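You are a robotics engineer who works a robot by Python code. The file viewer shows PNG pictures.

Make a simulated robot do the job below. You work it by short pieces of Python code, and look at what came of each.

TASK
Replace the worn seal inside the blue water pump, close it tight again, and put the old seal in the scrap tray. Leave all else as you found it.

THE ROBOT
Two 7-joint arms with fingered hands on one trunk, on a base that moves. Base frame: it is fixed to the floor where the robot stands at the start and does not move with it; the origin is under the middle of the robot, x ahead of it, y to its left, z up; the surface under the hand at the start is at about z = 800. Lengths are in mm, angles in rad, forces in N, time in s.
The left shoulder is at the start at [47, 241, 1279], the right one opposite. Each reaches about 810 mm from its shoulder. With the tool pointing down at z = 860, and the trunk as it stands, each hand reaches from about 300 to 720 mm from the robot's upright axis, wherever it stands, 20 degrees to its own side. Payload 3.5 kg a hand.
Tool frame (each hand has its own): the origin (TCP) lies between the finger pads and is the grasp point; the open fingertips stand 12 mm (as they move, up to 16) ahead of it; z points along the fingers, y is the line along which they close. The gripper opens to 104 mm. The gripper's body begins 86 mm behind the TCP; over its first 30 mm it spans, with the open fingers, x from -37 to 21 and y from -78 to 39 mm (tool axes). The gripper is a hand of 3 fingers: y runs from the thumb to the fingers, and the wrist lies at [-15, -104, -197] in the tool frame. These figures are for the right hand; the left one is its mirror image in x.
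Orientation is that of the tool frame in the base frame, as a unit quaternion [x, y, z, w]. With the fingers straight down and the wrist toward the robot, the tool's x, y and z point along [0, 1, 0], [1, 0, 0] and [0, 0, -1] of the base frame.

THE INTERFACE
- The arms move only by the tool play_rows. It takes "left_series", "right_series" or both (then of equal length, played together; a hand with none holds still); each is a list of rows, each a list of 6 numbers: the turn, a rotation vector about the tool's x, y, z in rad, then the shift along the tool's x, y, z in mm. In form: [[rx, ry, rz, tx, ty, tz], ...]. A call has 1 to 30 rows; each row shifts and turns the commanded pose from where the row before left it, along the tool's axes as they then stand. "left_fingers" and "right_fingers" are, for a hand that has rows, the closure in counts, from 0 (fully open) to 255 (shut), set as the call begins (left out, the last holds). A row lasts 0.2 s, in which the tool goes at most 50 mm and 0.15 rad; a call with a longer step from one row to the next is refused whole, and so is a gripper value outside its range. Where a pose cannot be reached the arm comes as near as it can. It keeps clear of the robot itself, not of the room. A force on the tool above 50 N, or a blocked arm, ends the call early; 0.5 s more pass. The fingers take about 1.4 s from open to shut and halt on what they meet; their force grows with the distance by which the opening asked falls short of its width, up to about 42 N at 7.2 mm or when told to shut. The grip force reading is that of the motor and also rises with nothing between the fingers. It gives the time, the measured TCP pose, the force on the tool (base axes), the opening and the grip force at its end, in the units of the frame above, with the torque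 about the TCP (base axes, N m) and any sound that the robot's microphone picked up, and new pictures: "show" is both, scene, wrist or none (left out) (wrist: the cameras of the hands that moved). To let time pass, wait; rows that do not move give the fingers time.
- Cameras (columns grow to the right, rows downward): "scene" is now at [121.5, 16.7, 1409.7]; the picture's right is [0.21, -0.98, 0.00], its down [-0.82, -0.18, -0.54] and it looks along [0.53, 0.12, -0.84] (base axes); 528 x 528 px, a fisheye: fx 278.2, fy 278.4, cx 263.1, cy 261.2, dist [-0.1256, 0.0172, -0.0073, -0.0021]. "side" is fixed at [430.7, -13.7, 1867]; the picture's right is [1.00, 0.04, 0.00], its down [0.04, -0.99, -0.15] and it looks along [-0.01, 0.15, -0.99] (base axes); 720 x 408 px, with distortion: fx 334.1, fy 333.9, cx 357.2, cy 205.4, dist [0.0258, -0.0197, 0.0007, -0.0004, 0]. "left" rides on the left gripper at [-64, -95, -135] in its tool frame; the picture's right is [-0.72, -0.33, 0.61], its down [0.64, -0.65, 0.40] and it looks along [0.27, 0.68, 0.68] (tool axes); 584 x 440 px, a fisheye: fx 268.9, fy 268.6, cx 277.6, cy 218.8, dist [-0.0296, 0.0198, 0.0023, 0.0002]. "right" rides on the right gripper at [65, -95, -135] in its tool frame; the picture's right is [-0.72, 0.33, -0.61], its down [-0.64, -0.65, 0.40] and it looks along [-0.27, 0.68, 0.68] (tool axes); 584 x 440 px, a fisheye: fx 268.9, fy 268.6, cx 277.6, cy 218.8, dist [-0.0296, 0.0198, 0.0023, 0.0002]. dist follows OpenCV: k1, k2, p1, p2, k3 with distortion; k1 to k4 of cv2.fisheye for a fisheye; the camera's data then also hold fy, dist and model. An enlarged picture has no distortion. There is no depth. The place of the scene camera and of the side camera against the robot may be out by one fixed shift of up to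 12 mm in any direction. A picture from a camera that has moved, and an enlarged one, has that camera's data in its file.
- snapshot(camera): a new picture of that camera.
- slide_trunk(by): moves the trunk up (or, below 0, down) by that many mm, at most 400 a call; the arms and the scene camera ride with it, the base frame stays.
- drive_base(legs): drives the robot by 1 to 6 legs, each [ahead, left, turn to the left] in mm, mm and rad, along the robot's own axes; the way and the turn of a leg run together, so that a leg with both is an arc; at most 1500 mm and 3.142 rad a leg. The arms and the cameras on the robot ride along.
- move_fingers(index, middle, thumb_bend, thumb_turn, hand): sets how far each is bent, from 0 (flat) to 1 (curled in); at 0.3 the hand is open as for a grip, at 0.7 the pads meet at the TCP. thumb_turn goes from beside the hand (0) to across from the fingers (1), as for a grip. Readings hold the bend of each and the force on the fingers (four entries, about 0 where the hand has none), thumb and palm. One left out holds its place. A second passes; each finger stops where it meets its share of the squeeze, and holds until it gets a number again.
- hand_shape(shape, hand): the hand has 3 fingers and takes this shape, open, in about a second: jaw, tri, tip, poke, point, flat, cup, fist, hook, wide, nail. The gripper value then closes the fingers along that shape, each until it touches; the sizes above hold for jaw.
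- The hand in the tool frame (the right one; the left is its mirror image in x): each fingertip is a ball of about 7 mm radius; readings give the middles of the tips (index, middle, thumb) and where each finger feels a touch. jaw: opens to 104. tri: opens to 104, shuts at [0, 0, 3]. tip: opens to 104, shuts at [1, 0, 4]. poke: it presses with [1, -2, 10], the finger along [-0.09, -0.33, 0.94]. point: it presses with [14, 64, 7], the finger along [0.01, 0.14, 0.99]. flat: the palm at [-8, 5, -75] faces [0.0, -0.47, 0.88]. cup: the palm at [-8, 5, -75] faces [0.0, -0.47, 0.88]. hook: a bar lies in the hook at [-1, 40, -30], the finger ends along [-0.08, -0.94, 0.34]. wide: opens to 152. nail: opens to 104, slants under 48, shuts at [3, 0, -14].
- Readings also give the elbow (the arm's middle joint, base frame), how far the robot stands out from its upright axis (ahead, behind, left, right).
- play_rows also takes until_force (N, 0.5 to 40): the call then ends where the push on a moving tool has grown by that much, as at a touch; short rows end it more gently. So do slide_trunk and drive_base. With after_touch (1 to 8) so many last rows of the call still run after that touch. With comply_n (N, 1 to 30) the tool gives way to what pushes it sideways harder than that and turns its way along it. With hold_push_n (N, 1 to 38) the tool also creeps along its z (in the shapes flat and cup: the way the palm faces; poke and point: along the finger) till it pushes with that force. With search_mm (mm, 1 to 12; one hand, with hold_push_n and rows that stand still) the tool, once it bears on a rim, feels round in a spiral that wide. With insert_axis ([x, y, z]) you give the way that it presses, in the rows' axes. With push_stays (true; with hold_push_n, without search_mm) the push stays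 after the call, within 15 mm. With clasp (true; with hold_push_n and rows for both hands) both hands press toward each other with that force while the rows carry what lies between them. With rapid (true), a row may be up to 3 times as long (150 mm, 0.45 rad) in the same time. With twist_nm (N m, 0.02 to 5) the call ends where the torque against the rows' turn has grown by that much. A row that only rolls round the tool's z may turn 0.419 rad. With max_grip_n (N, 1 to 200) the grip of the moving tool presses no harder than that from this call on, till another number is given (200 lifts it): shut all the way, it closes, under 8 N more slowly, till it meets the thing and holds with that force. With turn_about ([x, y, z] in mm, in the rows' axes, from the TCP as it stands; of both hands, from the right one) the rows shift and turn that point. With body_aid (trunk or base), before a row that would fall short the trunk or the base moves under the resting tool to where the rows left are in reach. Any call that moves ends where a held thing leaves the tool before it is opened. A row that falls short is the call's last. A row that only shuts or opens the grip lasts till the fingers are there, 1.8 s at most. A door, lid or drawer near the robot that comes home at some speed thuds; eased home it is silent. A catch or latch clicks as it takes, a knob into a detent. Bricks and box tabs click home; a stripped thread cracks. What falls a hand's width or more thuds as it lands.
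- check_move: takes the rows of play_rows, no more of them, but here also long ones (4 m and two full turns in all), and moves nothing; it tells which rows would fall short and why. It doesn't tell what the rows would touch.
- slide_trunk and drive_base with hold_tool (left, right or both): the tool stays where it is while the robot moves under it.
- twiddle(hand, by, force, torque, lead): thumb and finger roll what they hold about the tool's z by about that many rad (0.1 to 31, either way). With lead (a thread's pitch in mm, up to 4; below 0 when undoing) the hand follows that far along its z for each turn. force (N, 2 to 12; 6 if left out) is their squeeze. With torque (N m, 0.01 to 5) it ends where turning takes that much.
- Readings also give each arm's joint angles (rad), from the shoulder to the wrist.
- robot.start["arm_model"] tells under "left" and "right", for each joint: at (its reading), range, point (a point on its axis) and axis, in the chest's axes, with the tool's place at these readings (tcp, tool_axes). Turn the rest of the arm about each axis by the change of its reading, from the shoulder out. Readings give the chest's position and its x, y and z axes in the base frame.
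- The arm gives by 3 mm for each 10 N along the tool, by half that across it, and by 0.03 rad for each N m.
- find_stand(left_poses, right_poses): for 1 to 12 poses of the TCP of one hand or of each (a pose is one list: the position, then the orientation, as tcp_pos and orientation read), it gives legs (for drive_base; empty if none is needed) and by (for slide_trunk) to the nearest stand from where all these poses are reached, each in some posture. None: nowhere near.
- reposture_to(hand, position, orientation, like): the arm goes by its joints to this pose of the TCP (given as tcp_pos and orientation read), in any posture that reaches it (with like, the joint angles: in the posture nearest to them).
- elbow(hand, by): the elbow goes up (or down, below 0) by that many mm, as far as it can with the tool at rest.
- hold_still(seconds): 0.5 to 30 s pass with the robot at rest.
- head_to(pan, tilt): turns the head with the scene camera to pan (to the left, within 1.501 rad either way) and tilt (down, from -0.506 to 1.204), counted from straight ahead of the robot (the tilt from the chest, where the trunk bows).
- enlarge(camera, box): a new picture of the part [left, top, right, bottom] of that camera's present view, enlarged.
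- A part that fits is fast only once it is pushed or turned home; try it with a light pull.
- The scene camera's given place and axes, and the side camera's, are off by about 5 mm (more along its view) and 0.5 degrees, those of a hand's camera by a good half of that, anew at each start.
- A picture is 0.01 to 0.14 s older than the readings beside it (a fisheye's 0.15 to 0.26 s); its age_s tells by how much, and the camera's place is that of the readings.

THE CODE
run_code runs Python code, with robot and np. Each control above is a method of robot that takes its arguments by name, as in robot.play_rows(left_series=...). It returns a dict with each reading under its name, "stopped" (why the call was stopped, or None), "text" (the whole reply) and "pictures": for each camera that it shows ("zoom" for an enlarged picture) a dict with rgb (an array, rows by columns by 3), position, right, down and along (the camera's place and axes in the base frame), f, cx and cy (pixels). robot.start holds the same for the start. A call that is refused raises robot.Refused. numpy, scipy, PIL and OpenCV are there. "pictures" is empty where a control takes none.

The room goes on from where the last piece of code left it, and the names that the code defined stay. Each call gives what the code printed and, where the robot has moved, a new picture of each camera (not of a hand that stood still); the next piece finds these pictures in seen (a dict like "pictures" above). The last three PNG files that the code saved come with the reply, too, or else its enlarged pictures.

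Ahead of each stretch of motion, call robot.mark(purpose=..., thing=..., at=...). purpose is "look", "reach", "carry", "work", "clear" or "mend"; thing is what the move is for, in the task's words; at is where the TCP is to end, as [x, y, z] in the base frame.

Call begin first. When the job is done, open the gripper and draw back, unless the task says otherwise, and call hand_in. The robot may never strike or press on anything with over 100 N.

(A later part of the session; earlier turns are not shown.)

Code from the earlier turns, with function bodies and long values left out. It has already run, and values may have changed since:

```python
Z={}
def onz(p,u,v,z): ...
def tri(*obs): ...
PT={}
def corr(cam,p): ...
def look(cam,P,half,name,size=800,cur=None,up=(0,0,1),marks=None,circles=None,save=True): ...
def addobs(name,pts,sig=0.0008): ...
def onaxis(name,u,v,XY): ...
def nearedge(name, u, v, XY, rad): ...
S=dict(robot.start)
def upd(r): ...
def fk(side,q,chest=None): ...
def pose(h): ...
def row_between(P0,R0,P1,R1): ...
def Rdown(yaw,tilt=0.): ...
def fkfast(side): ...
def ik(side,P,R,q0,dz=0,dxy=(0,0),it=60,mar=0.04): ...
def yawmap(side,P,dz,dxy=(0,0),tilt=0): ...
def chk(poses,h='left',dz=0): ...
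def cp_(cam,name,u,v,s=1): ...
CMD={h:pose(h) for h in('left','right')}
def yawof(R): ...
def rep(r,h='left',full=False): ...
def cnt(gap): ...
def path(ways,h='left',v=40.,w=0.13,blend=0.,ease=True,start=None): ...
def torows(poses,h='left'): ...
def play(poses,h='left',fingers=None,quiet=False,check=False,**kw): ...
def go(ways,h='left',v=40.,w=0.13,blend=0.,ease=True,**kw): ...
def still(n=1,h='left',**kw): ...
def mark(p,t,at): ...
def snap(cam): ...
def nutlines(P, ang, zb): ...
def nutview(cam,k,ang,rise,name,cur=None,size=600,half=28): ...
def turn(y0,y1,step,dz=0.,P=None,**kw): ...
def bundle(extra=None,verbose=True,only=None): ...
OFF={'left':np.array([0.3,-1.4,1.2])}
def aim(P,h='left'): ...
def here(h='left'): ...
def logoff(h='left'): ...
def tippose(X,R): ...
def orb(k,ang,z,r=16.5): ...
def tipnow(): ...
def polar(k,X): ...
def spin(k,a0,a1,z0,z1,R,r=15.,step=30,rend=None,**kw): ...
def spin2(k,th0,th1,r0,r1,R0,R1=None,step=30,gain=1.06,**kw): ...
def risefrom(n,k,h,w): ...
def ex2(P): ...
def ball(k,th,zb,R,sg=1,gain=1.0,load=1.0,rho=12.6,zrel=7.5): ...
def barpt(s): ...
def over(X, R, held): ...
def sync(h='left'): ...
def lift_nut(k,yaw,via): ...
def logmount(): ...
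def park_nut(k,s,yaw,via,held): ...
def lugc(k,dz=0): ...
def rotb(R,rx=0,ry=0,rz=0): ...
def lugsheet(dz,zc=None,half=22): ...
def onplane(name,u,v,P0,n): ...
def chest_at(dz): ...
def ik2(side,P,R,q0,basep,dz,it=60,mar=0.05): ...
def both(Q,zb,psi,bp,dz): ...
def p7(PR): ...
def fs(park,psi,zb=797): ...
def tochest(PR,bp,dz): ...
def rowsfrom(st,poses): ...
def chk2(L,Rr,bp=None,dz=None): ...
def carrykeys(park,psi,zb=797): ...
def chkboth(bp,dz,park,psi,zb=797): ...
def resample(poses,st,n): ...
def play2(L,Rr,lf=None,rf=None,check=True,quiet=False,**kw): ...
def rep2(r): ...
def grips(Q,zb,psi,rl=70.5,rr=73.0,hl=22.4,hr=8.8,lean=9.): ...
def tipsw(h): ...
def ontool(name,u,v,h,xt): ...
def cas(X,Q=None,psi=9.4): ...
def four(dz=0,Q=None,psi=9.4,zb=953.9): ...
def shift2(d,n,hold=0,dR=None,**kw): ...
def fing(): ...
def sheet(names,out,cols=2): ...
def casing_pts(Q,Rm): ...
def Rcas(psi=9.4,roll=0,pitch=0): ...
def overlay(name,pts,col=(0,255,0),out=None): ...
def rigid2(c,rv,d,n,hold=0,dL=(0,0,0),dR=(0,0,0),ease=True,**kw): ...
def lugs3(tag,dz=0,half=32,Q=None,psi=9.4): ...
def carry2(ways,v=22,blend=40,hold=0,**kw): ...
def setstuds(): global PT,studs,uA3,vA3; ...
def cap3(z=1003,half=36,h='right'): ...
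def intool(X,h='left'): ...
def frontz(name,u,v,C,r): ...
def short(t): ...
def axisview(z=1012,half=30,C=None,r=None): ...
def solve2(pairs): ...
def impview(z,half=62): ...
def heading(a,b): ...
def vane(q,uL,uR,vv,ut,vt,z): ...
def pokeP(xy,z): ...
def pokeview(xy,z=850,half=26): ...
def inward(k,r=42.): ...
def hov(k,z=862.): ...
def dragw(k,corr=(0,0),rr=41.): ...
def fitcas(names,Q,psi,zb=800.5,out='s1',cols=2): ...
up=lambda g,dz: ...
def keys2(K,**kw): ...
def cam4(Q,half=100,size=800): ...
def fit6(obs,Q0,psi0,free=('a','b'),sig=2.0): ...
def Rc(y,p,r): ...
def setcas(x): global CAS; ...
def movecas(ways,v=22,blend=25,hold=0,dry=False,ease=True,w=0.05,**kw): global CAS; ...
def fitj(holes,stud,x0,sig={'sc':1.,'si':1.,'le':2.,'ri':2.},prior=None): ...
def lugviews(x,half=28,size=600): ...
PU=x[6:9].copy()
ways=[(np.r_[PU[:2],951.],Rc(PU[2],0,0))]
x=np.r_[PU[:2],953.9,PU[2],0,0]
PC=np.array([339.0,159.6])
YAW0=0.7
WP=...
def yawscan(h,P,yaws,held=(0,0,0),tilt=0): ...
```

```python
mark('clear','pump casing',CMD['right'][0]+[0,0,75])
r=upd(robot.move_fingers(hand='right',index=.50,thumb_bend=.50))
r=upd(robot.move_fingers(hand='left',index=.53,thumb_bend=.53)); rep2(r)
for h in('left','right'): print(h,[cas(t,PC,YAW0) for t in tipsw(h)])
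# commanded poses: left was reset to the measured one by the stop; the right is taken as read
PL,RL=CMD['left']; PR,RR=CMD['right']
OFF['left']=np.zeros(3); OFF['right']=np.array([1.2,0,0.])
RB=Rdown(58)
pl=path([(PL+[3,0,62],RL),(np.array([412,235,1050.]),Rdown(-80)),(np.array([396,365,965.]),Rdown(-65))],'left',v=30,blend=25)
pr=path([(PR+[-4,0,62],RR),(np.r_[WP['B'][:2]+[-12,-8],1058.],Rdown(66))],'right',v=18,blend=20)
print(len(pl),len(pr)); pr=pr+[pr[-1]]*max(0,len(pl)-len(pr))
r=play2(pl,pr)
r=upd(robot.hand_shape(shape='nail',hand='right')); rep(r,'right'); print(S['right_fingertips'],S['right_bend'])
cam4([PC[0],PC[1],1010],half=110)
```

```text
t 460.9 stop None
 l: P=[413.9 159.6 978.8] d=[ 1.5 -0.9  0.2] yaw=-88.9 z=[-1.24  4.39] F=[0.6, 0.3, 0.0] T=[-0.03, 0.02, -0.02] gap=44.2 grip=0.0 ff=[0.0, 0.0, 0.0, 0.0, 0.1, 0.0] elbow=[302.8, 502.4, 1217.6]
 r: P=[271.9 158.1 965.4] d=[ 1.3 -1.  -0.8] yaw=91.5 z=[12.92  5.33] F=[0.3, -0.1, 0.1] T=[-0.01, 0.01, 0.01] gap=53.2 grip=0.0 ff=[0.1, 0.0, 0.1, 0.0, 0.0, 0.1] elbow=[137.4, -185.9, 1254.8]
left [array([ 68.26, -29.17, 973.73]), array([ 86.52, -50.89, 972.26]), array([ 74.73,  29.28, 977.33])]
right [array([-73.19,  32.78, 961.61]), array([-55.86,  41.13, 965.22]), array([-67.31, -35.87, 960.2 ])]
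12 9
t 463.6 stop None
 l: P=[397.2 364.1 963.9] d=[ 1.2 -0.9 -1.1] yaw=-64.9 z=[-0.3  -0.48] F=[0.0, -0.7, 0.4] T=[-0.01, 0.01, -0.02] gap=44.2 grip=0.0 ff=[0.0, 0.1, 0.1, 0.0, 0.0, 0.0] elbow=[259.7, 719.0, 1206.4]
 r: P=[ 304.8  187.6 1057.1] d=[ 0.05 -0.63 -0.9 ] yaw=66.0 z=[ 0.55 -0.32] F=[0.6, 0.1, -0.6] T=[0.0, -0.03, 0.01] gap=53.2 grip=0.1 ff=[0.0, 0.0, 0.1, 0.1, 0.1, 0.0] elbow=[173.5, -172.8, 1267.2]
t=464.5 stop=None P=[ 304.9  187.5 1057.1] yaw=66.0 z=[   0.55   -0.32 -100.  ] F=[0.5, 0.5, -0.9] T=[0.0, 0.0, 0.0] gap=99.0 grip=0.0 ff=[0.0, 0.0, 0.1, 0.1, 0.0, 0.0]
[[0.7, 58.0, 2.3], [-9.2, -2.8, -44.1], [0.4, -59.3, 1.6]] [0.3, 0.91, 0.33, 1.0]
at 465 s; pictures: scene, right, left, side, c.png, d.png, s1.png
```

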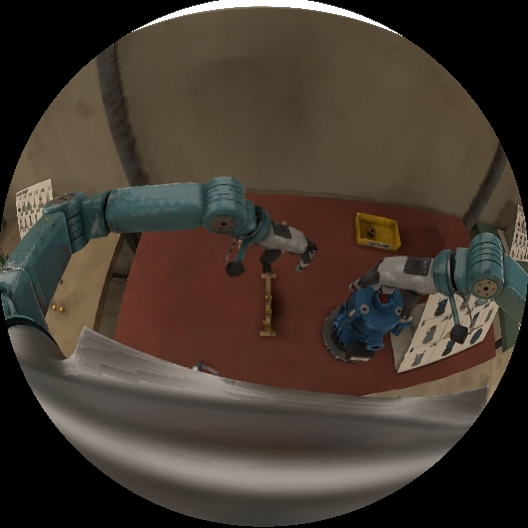

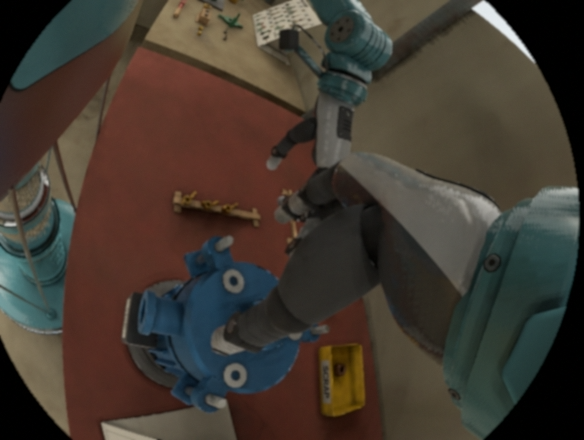

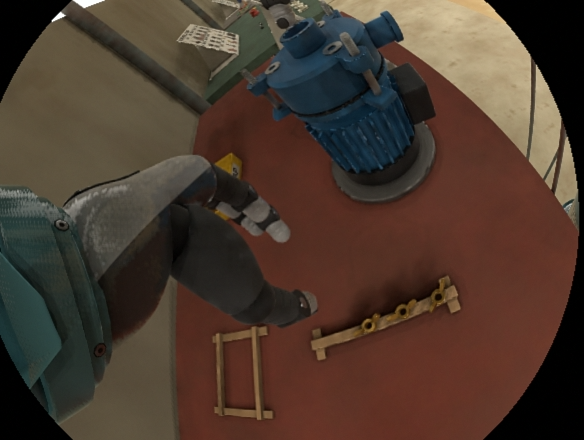

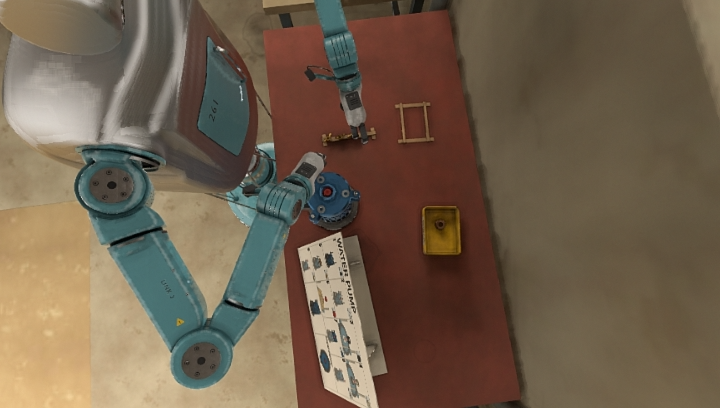

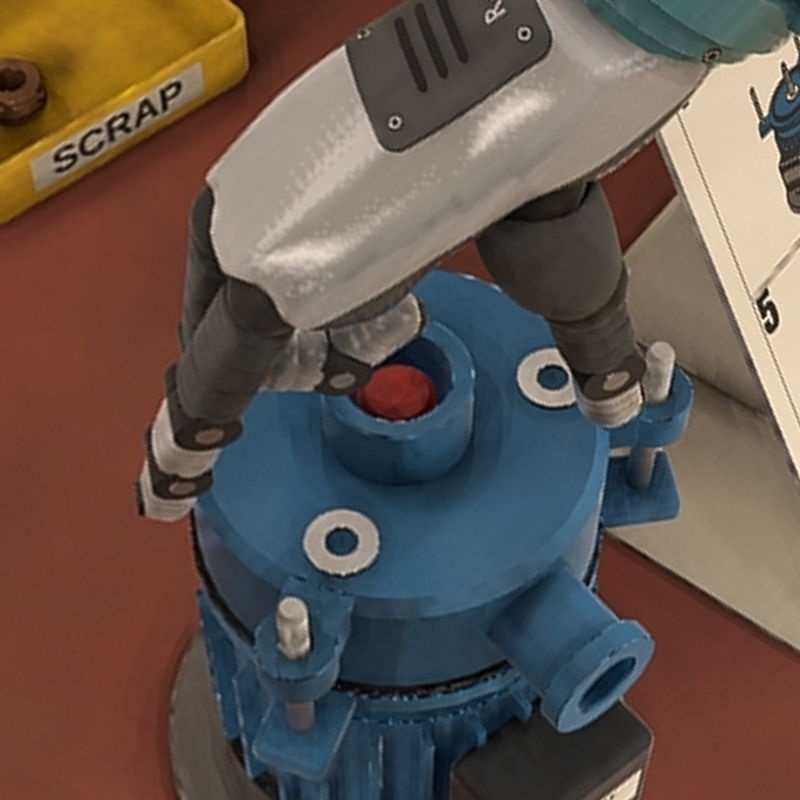

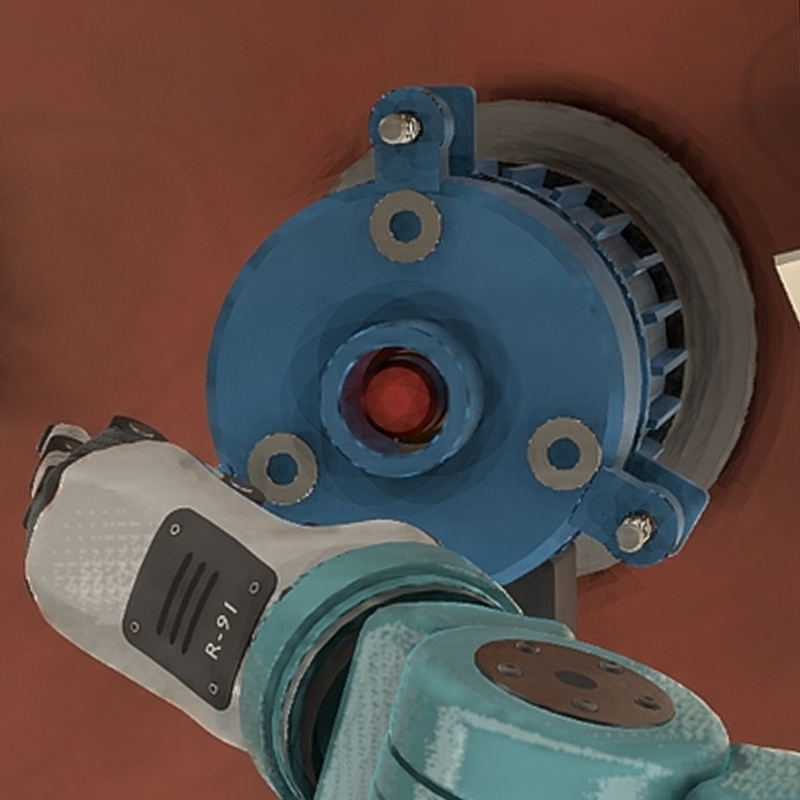

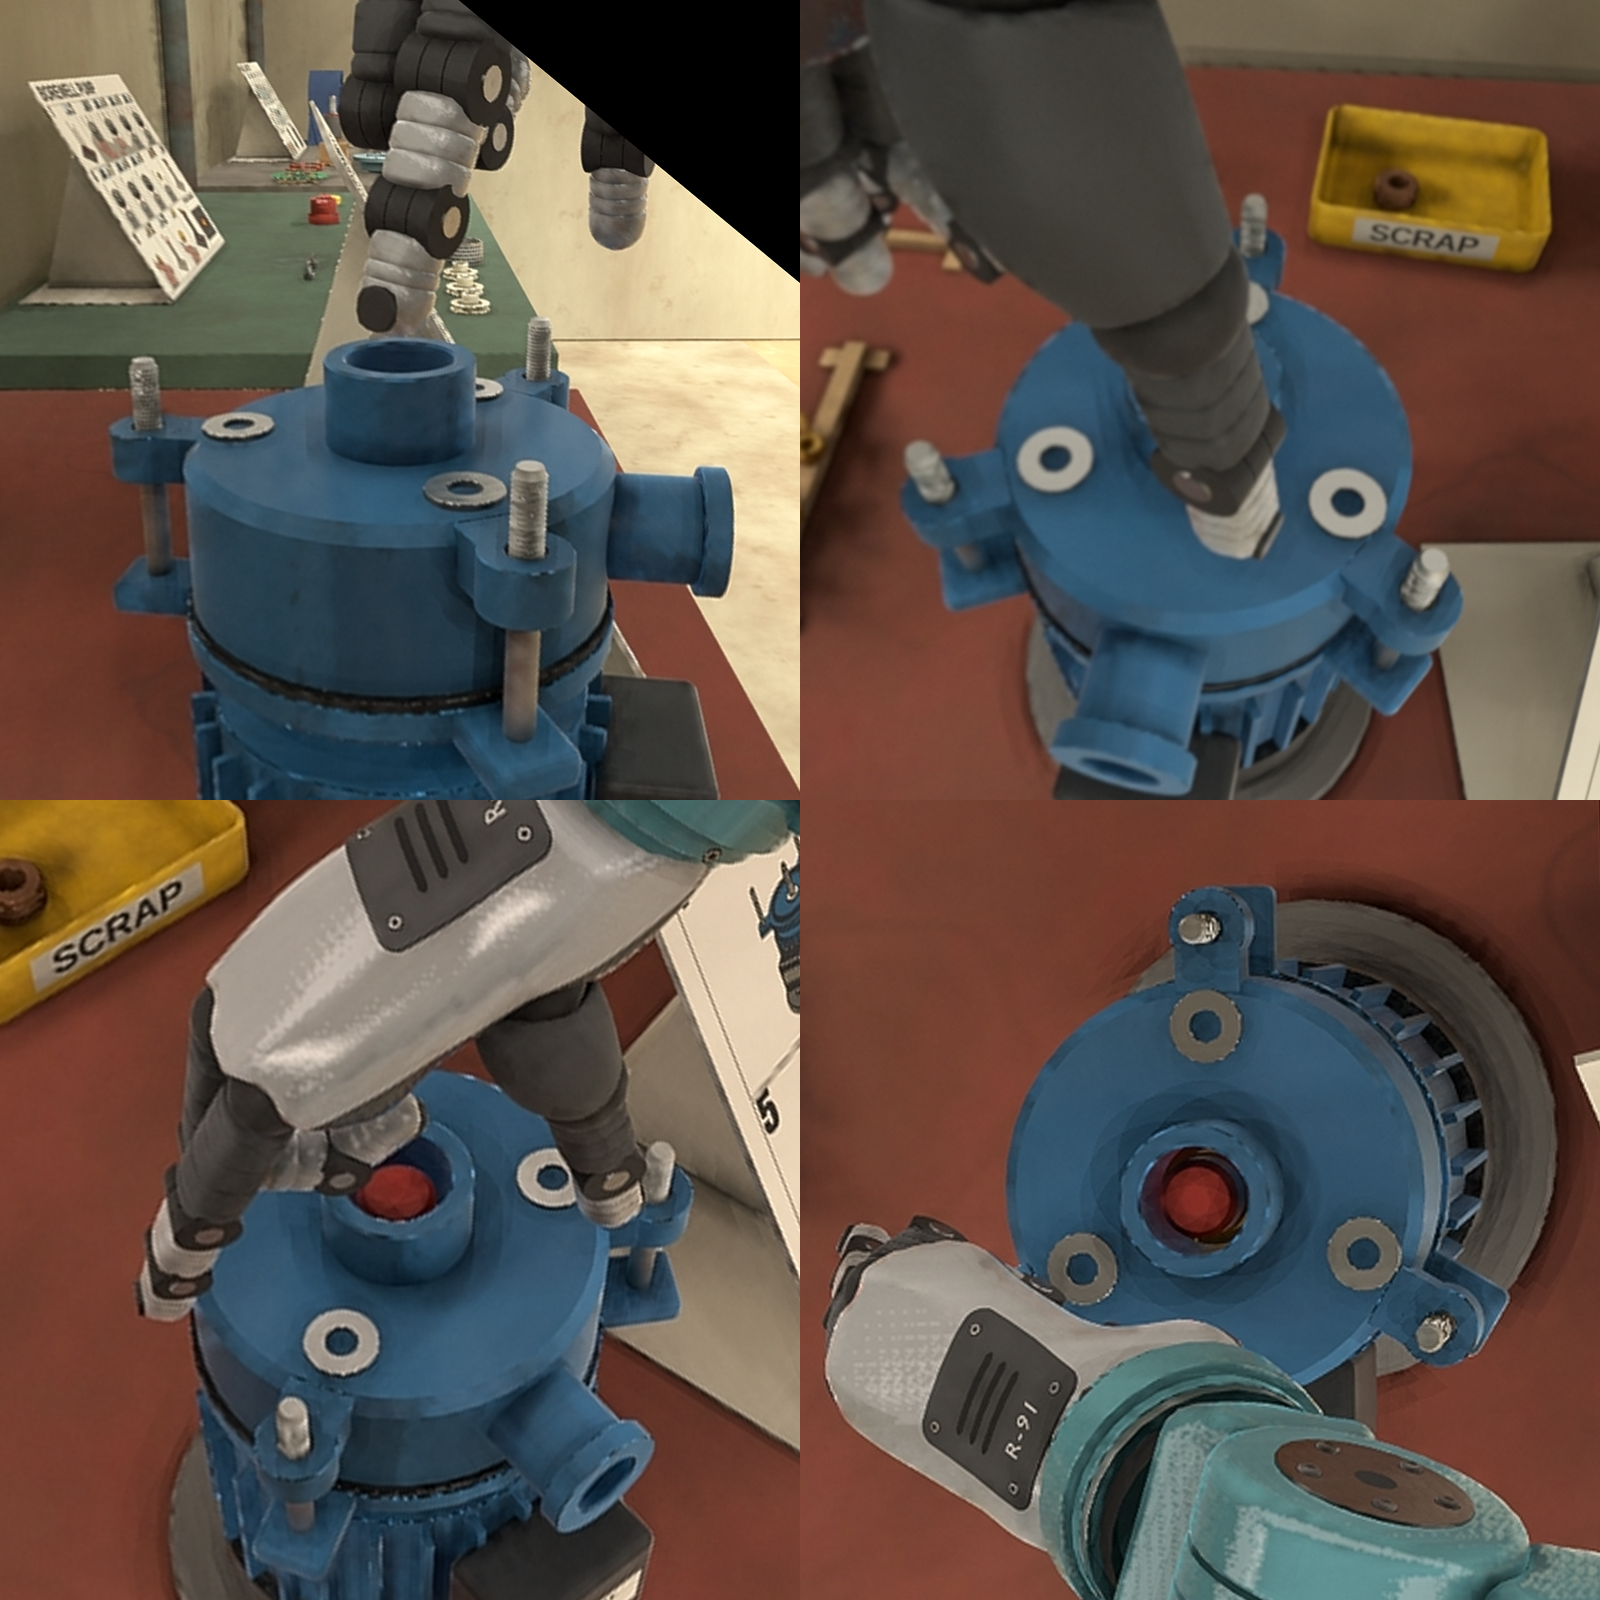

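```python
ws={'A':onz(Z['d'],405,226,999.3),'B':onz(Z['d'],282,468,999.3),'C':onz(Z['d'],564,453,999.3)}
print('side washers',ws,'studs',onz(Z['d'],392,128,1017.8),onz(Z['d'],630,536,1017.8),'boss',onz(Z['d'],395,397,1021))
print('scene washers B',onz(Z['c'],341,541,999.3),'C',onz(Z['c'],553,378,999.3),'studs',onz(Z['c'],291,606,1017.8),onz(Z['c'],661,350,1017.8))
print('right washers B',onz(Z['b'],254,458,999.3),'C',onz(Z['b'],547,502,999.3),'studs',onz(Z['b'],118,451,1017.8),onz(Z['b'],634,561,1017.8))
print(WP,PT)
WP['B']=np.r_[(ws['B'][:2]+onz(Z['c'],341,541,999.3)[:2])/2,997.3]
T=np.r_[WP['B'][:2]-(RB@[2,0,0])[:2],1014.]
mark('reach','washer',T)
P0=CMD['right'][0]
ps=path([(np.r_[T[:2],1050],RB),(T,RB)],'right',v=9,blend=10)
ps=[(p[0]-OFF['right']*[1,1,0]*min(1,(i+1)/4),p[1]) for i,p in enumerate(ps)]
print([round(p[0][2]) for p in ps])
r=play(ps+[ps[-1]],'right',fingers=cnt(30),check=True,max_grip_n=5); print(S['right_fingertips'],S['right_bend'])
def nailview(X,half=34,size=600):
    t=[tipsw('right')[i] for i in(0,2)]
    for cam,n in(('right','a'),('left','b'),('scene','c')): look(cam,X,half,n,size=size,marks=t)
    sheet(list('abc'),'s1',3)
nailview(WP['B']+[0,0,15],45)
```

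```text
side washers {'A': array([386.26, 160.11, 999.3 ]), 'B': array([318.04, 195.28, 999.3 ]), 'C': array([323.96, 115.41, 999.3 ])} studs [ 413.47  160.16 1017.8 ] [ 303.88   94.75 1017.8 ] boss [ 340.71  158.72 1021.  ]
scene washers B [318.28 195.9  999.3 ] C [323.67 116.26 999.3 ] studs [ 302.04  223.53 1017.8 ] [ 303.28   96.21 1017.8 ]
right washers B [317.05 195.54 999.3 ] C [323.66 114.94 999.3 ] studs [ 300.39  222.91 1017.8 ] [ 302.71   94.3  1017.8 ]
{'A': array([384.71, 158.86, 997.3 ]), 'B': array([316.75, 196.23, 997.3 ]), 'C': array([322.03, 116.39, 997.3 ])} {'A': array([ 412.59,  160.5 , 1017.8 ]), 'B': array([ 301.42,  222.89, 1017.8 ]), 'C': array([ 302.98,   95.42, 1017.8 ])}
[1057, 1054, 1048, 1040, 1031, 1023, 1017, 1014]
t=466.8 stop=None P=[ 320.1  194.8 1014.3] yaw=58.3 z=[   0.    0. -100.] F=[0.6, 1.2, 0.9] T=[-0.03, -0.03, 0.03] gap=30.4 grip=0.1 ff=[0.0, 0.0, 0.1, 0.0, 0.1, 0.1]
    right joints allow a turn about the tool's z of: [1.222, -3.84]
[[2.6, 21.8, -13.8], [-8.9, -4.8, -47.1], [1.9, -23.8, -15.1]] [0.7, 0.93, 0.5, 1.0]
at 467 s; pictures: scene, right, side, b.png, c.png, s1.png
```

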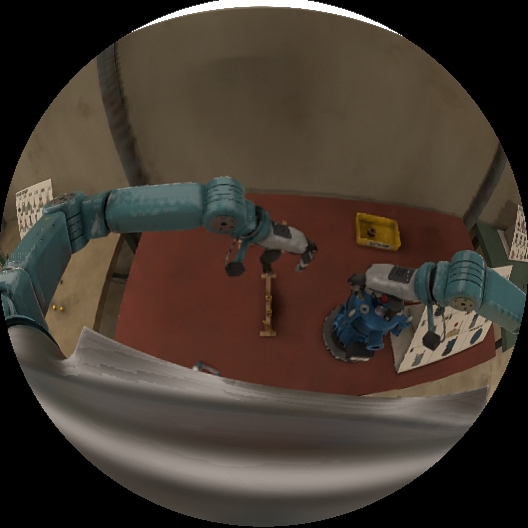

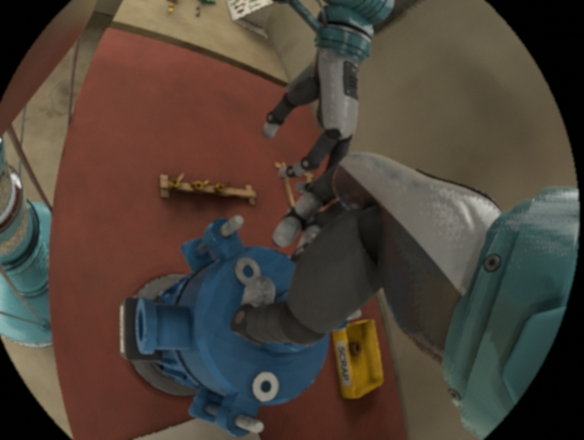

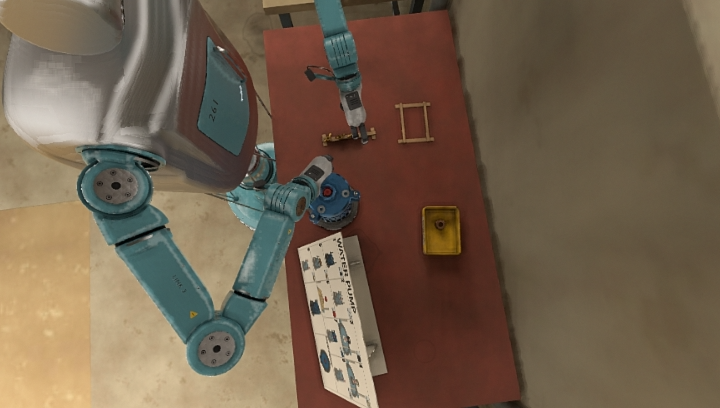

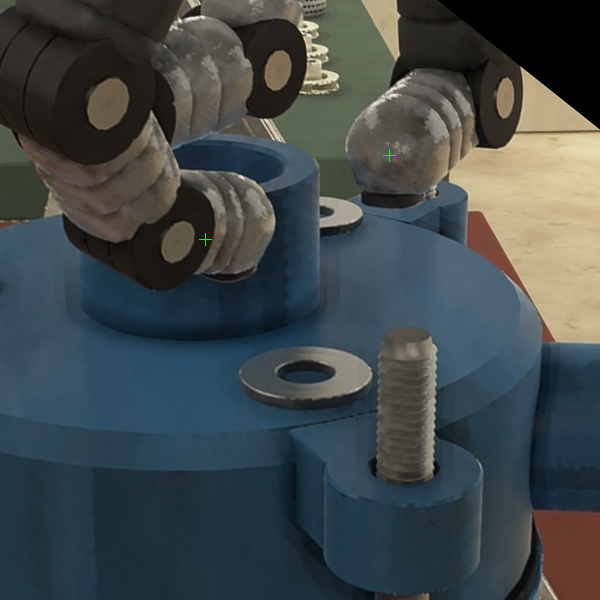

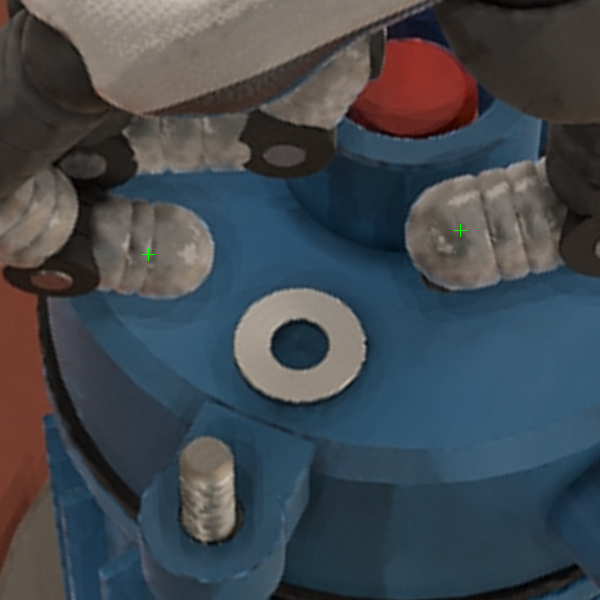

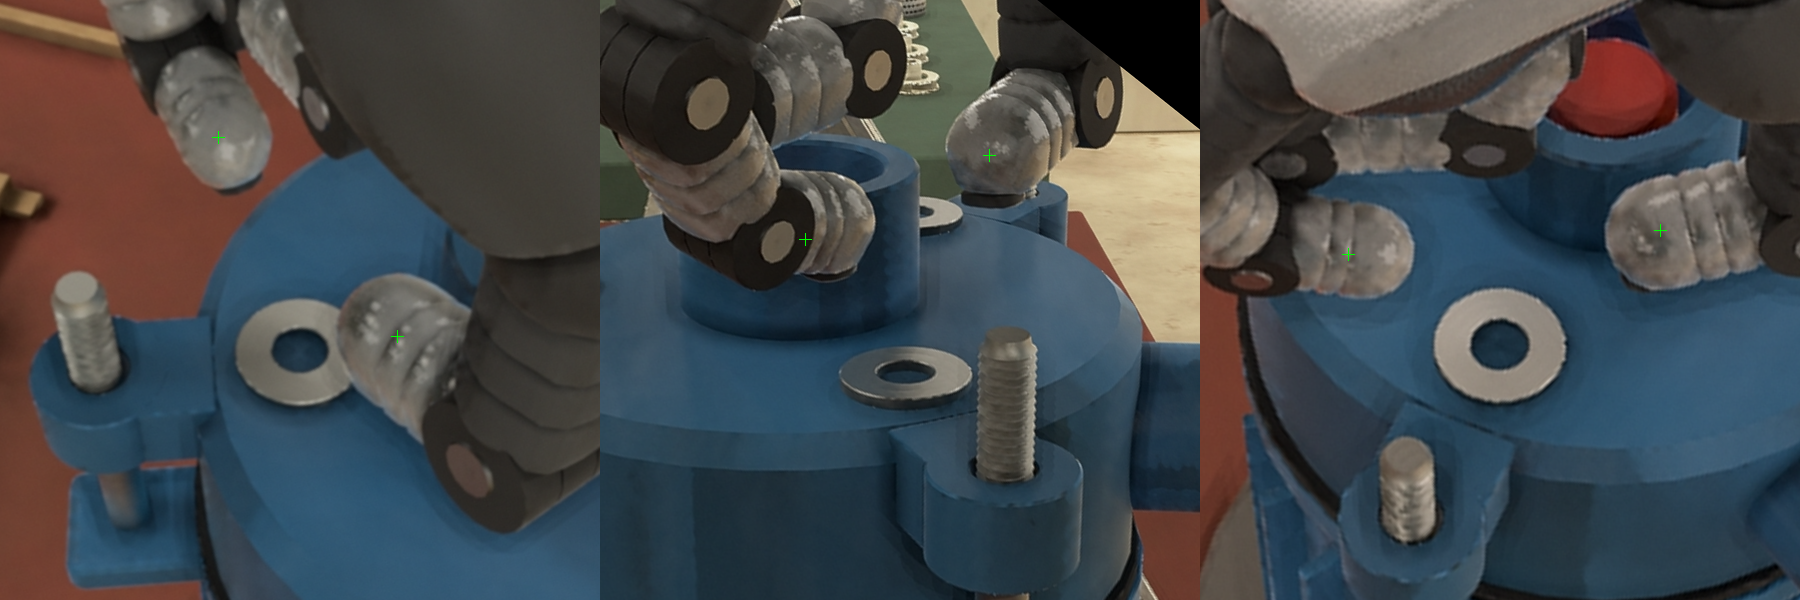

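```python
wa=onz(Z['a'],299,351,999.3); wc=onz(Z['c'],300,345,999.3)
print(wa,wc,intool(wa,'right'),intool(wc,'right'),tri((Z['a'],299,351),(Z['b'],305,373)),tri((Z['a'],299,351),(Z['c'],300,345)))
t=tipsw('right'); print(t,(t[0]+t[2])/2, CMD['right'][0])
print('nails', tri((Z['a'],240,190),(Z['b'],235,277)))
```

```text
[318.12 195.66 999.3 ] [317.9  195.68 999.3 ] [ 2.14 -0.31 15.  ] [ 2.34 -0.41 15.  ] (array([ 317.4 ,  195.34, 1000.26]), [0.07, 0.07]) (array([317.99, 195.66, 999.33]), [0.1, 0.1])
[array([ 329.34,  214.72, 1028.1 ]), array([ 325.15,  186.04, 1061.4 ]), array([ 305.98,  175.55, 1029.4 ])] [ 317.66  195.13 1028.75] [ 318.66  194.53 1014.  ]
nails (array([ 326.27,  209.9 , 1021.16]), [0.46, 0.46])
at 467 s; pictures: none, as the robot has not moved
```

```python
def pinchw(dxy=(0,0),lift=True):
    P0,R=CMD['right']; off=OFF['right'].copy(); T=P0+[dxy[0],dxy[1],0]; T[2]=993.5
    mark('reach','washer',T-[0,0,3])
    r=play(path([(T+[0,0,6],R),(T,R)],'right',v=8,blend=3),'right',quiet=True)
    r=play([(T,R)]*3,'right',hold_push_n=3); print('   tips',S['right_fingertips'])
    r=play([CMD['right']]*2,'right',hold_push_n=3,fingers=255,max_grip_n=5); print('   tips',S['right_fingertips'])
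    CMD['right']=(np.r_[T[:2],pose('right')[0][2]],R); OFF['right']=off
    if lift:
        P1=CMD['right'][0]; mark('carry','washer',P1+[0,0,28])
        r=play([(P1+[0,0,d],R) for d in(4,12,20,28,28)],'right'); print('   tips',S['right_fingertips'])
pinchw((RB@[0,0.6,0])[:2])
nailview(pose('right')[0]+[0,0,5],36)
```

```text
t=469.1 stop=None P=[320.4 193.2 989.7] yaw=58.3 z=[   0.    0. -100.] F=[0.6, -0.5, 1.7] T=[-0.05, 0.02, 0.01] gap=30.5 grip=0.0 ff=[0.3, 0.0, 0.0, 0.1, 1.3, 0.0]
    right joints allow a turn about the tool's z of: [1.396, -3.84]
    right_mean force [0.08, -0.07, 0.18]
    right_touch [[4.4, 19.1, -6.8], None, [1.1, -21.5, -6.7]]
   tips [[2.2, 23.4, -13.3], [-8.9, -4.8, -47.1], [1.9, -23.8, -15.1]]
t=471.1 stop=None P=[320.3 193.5 989.9] yaw=58.3 z=[   0.25    0.14 -100.  ] F=[-0.1, 0.5, 3.2] T=[-0.01, 0.0, -0.01] gap=13.2 grip=5.3 ff=[6.9, 0.0, 0.1, 0.0, 5.1, 0.0]
    right joints allow a turn about the tool's z of: [1.396, -3.84]
    right_mean force [-0.39, -0.15, 2.99]
    right_touch [[1.2, 9.7, -7.4], None, [-0.5, -10.2, -7.7]]
   tips [[3.4, 14.8, -13.5], [-9.0, -3.3, -54.9], [2.9, -15.9, -14.9]]
t=472.3 stop=None P=[ 318.7  192.5 1016.6] yaw=58.2 z=[   0.    0. -100.] F=[-0.5, -0.8, -0.2] T=[-0.02, -0.01, 0.0] gap=13.1 grip=4.9 ff=[4.9, 0.0, 0.0, 0.0, 5.0, 0.0]
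    right joints allow a turn about the tool's z of: [1.222, -3.84]
    right_touch [[-0.7, 9.0, -8.2], None, [0.8, -10.0, -7.3]]
   tips [[2.9, 13.4, -13.3], [-8.9, -3.3, -57.0], [2.9, -15.9, -14.9]]
at 472 s; pictures: scene, right, side, b.png, c.png, s1.png
```

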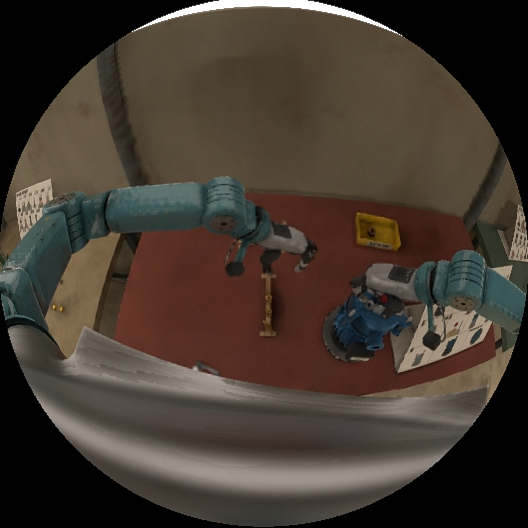

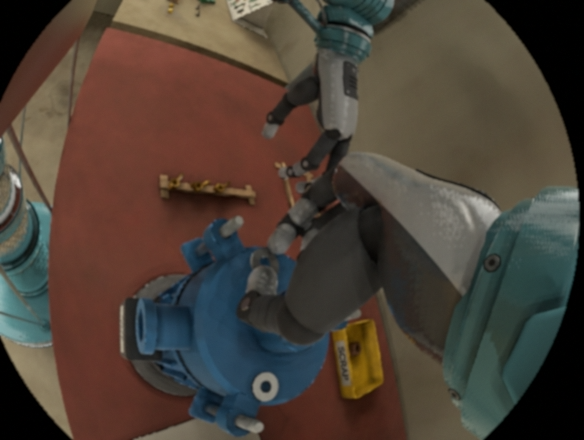

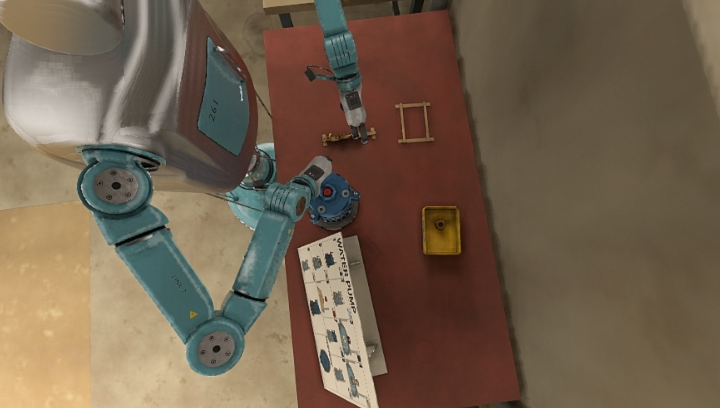

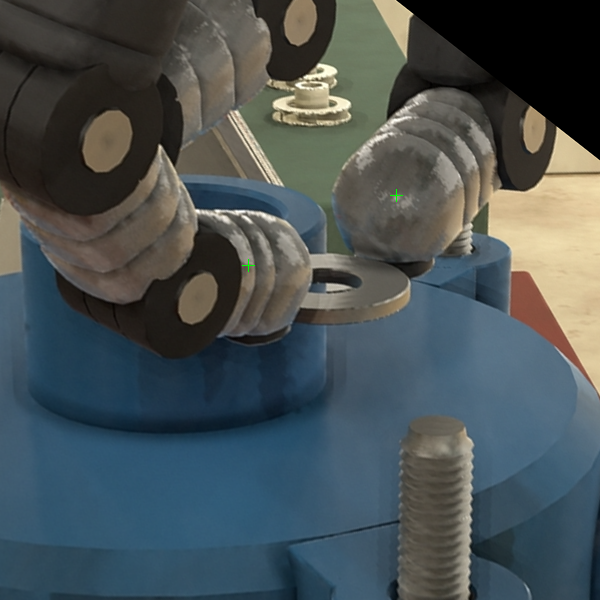

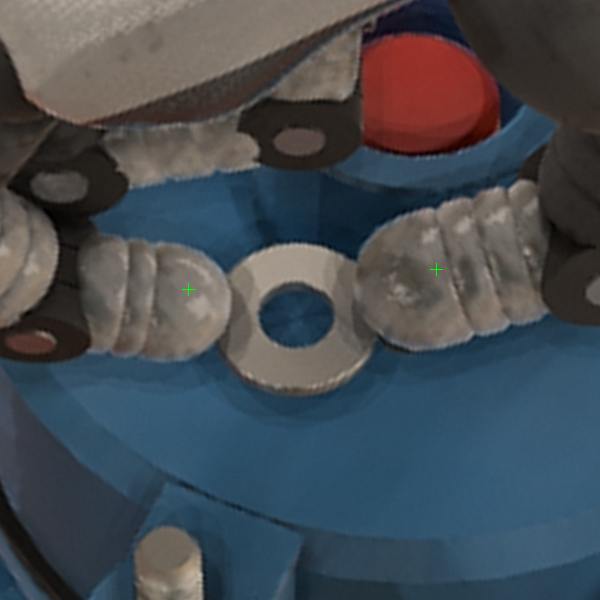

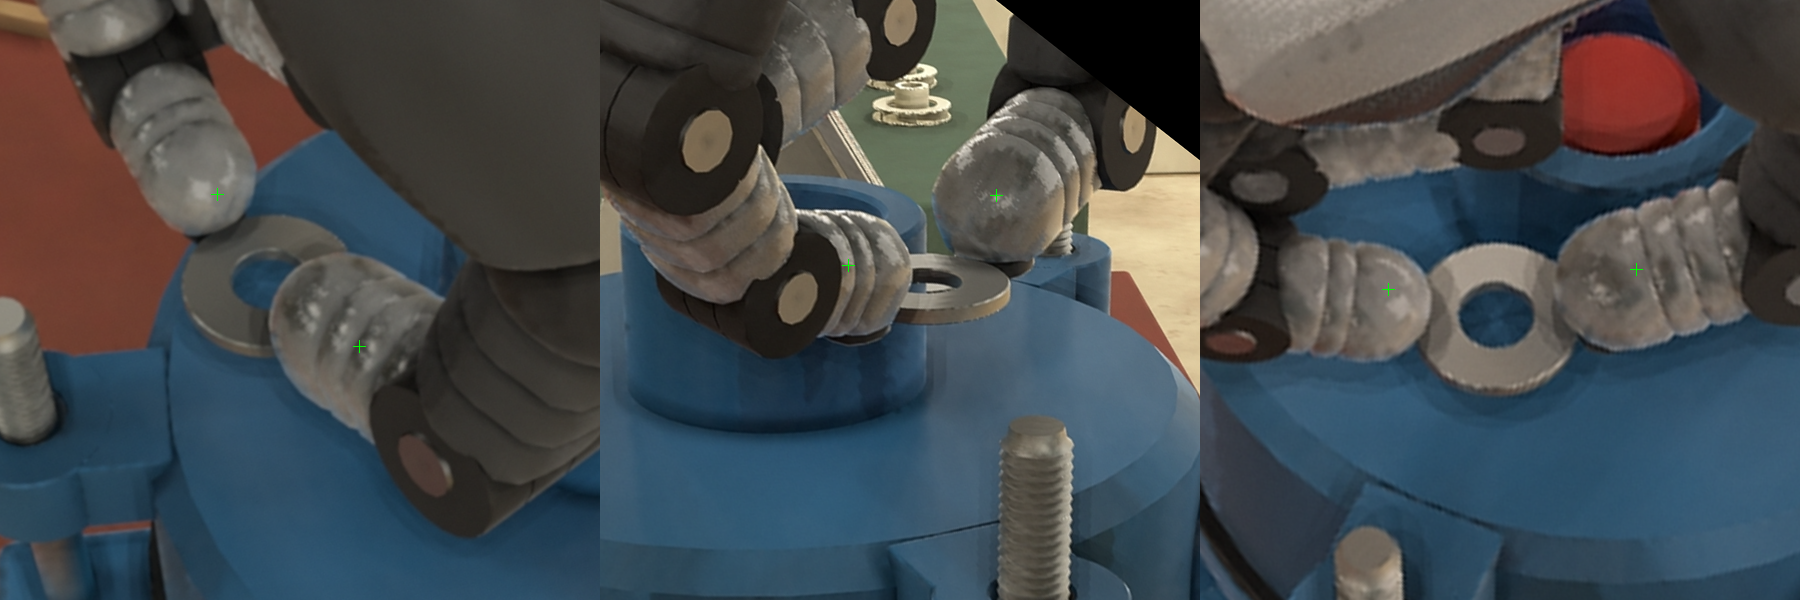

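```python
wt=tri((Z['c'],297,315),(Z['b'],333,280)); st=tri((Z['c'],167,548),(Z['b'],437,425)); print(wt,st,intool(wt[0],'right'))
d=st[0]-wt[0]+[0,0,2+2.5]; print(d)
P0,R=CMD['right']; T=P0+d
mark('carry','washer',T)
ps=path([(P0+[d[0]*.5,d[1]*.5,1],R),(T,R)],'right',v=10,blend=8)
r=play(ps+[ps[-1]],'right',check=True)
def studview(k,half=24,z=1018):
    for cam,n in(('right','a'),('left','b'),('scene','c')): look(cam,[PT[k][0],PT[k][1],z],half,n,size=600)
    sheet(list('abc'),'s1',3)
studview('B')
```

```text
(array([ 314.78,  195.45, 1025.35]), [0.38, 0.38]) (array([ 301.2 ,  223.89, 1018.8 ]), [0.05, 0.05]) [ 4.89  0.44 -8.75]
[-13.58  28.43  -2.05]
t=473.8 stop=None P=[ 305.7  222.8 1014.9] yaw=58.2 z=[   0.05    0.19 -100.  ] F=[-0.6, 0.5, -0.3] T=[-0.01, -0.01, -0.02] gap=13.0 grip=4.9 ff=[4.8, 0.0, 0.1, 0.1, 4.9, 0.0]
    right joints allow a turn about the tool's z of: [1.222, -3.84]
    right_touch [[-1.2, 9.0, -8.3], None, [-0.9, -10.1, -7.0]]
at 474 s; pictures: scene, right, side, b.png, c.png, s1.png
```

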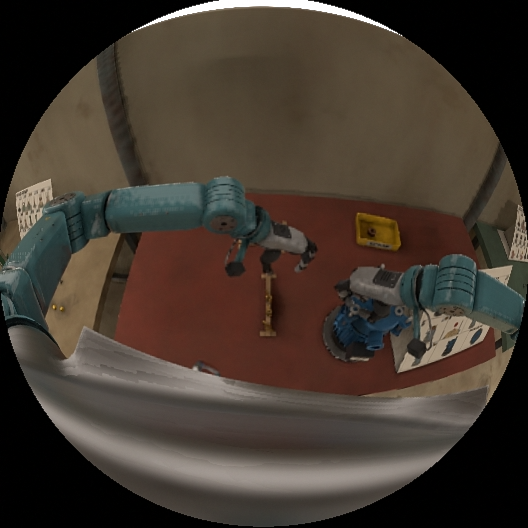

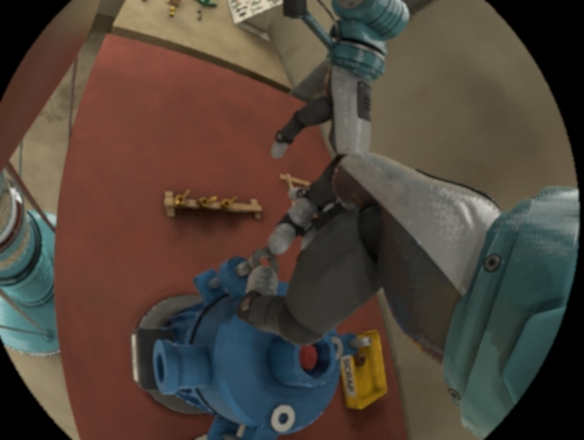

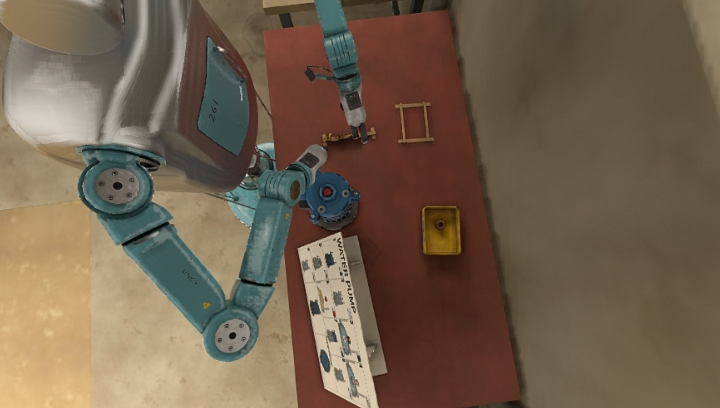

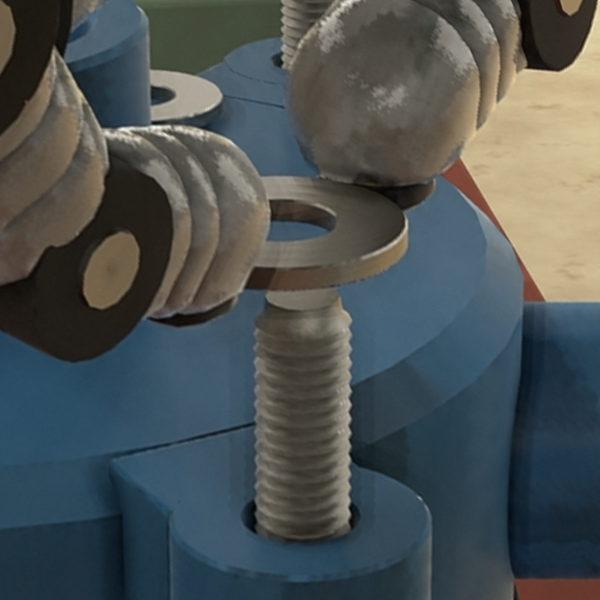

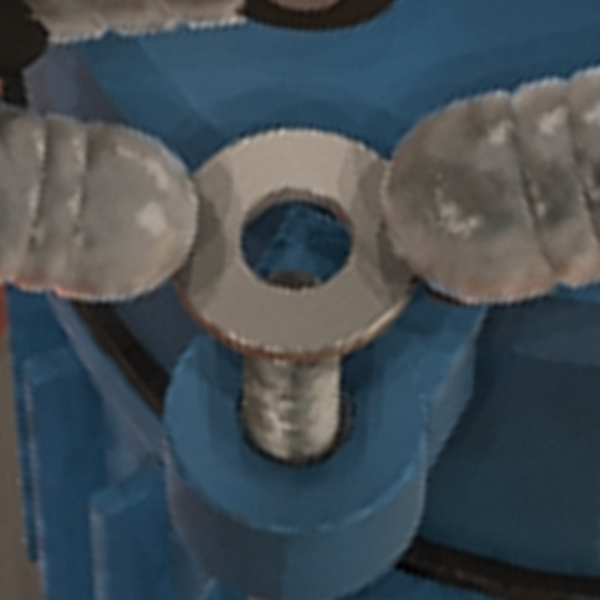

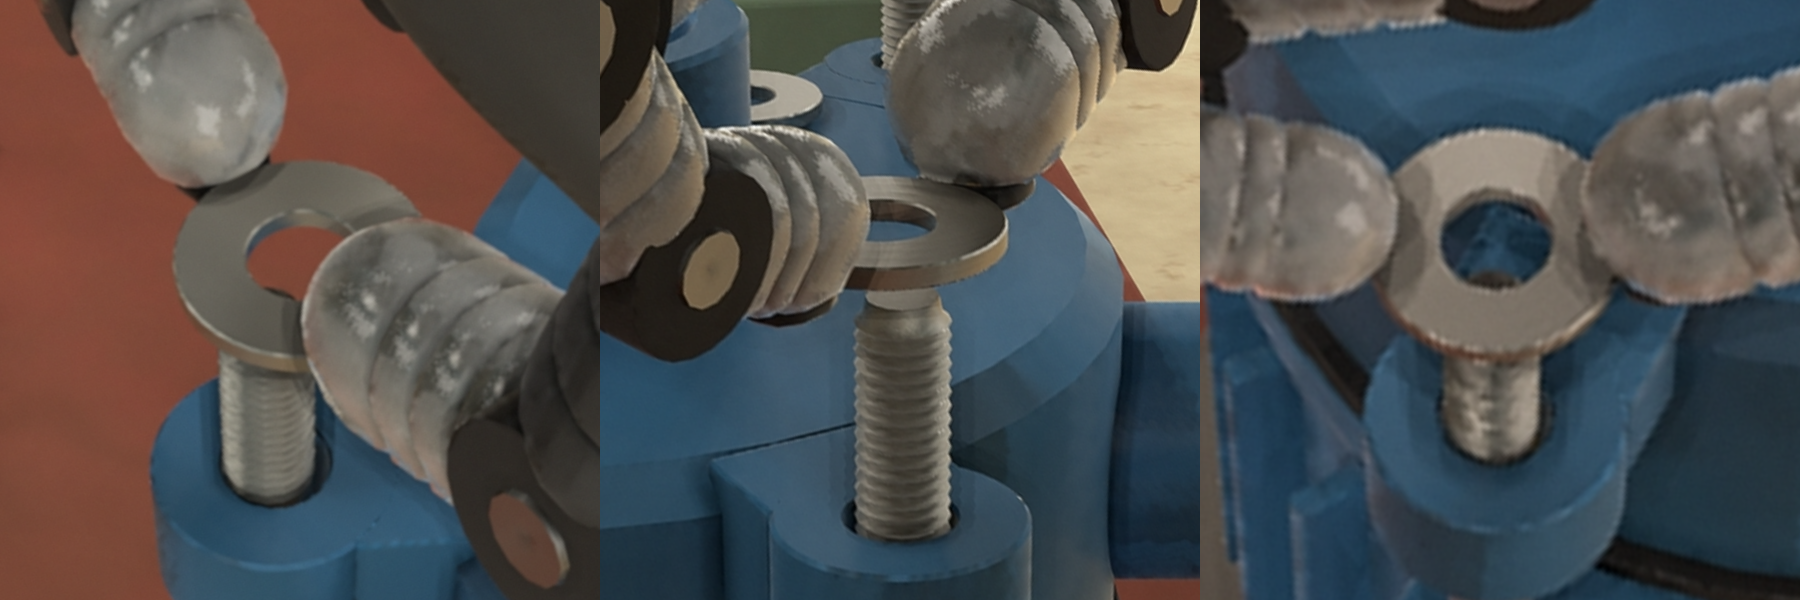

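```python
r=still(1,'right')
studview('B')
def off3(k,pairs,z=1020):
    A=[];b=[]
    for n,du in pairs:
        q=Z[n]; A.append(q['right'][:2]); b.append(du*np.linalg.norm(q['position']-np.r_[PT[k][:2],z])/q['f'])
    s=np.linalg.lstsq(np.array(A),np.array(b),rcond=None)[0]; print('offset',s,'res',np.array(A)@s-b); return s
```

```text
t=474.1 stop=None P=[ 305.6  222.8 1015. ] yaw=58.3 z=[   0.05    0.19 -100.  ] F=[-0.2, 0.1, 0.5] T=[0.02, 0.01, 0.02] gap=13.0 grip=5.0 ff=[4.8, 0.0, 0.0, 0.1, 4.9, 0.1]
    right joints allow a turn about the tool's z of: [1.222, -3.84]
    right_mean force [-0.07, -0.26, -0.01]
    right_touch [[-1.6, 9.6, -8.2], None, [-0.7, -10.2, -8.2]]
at 474 s; pictures: scene, side, b.png, c.png, s1.png
```

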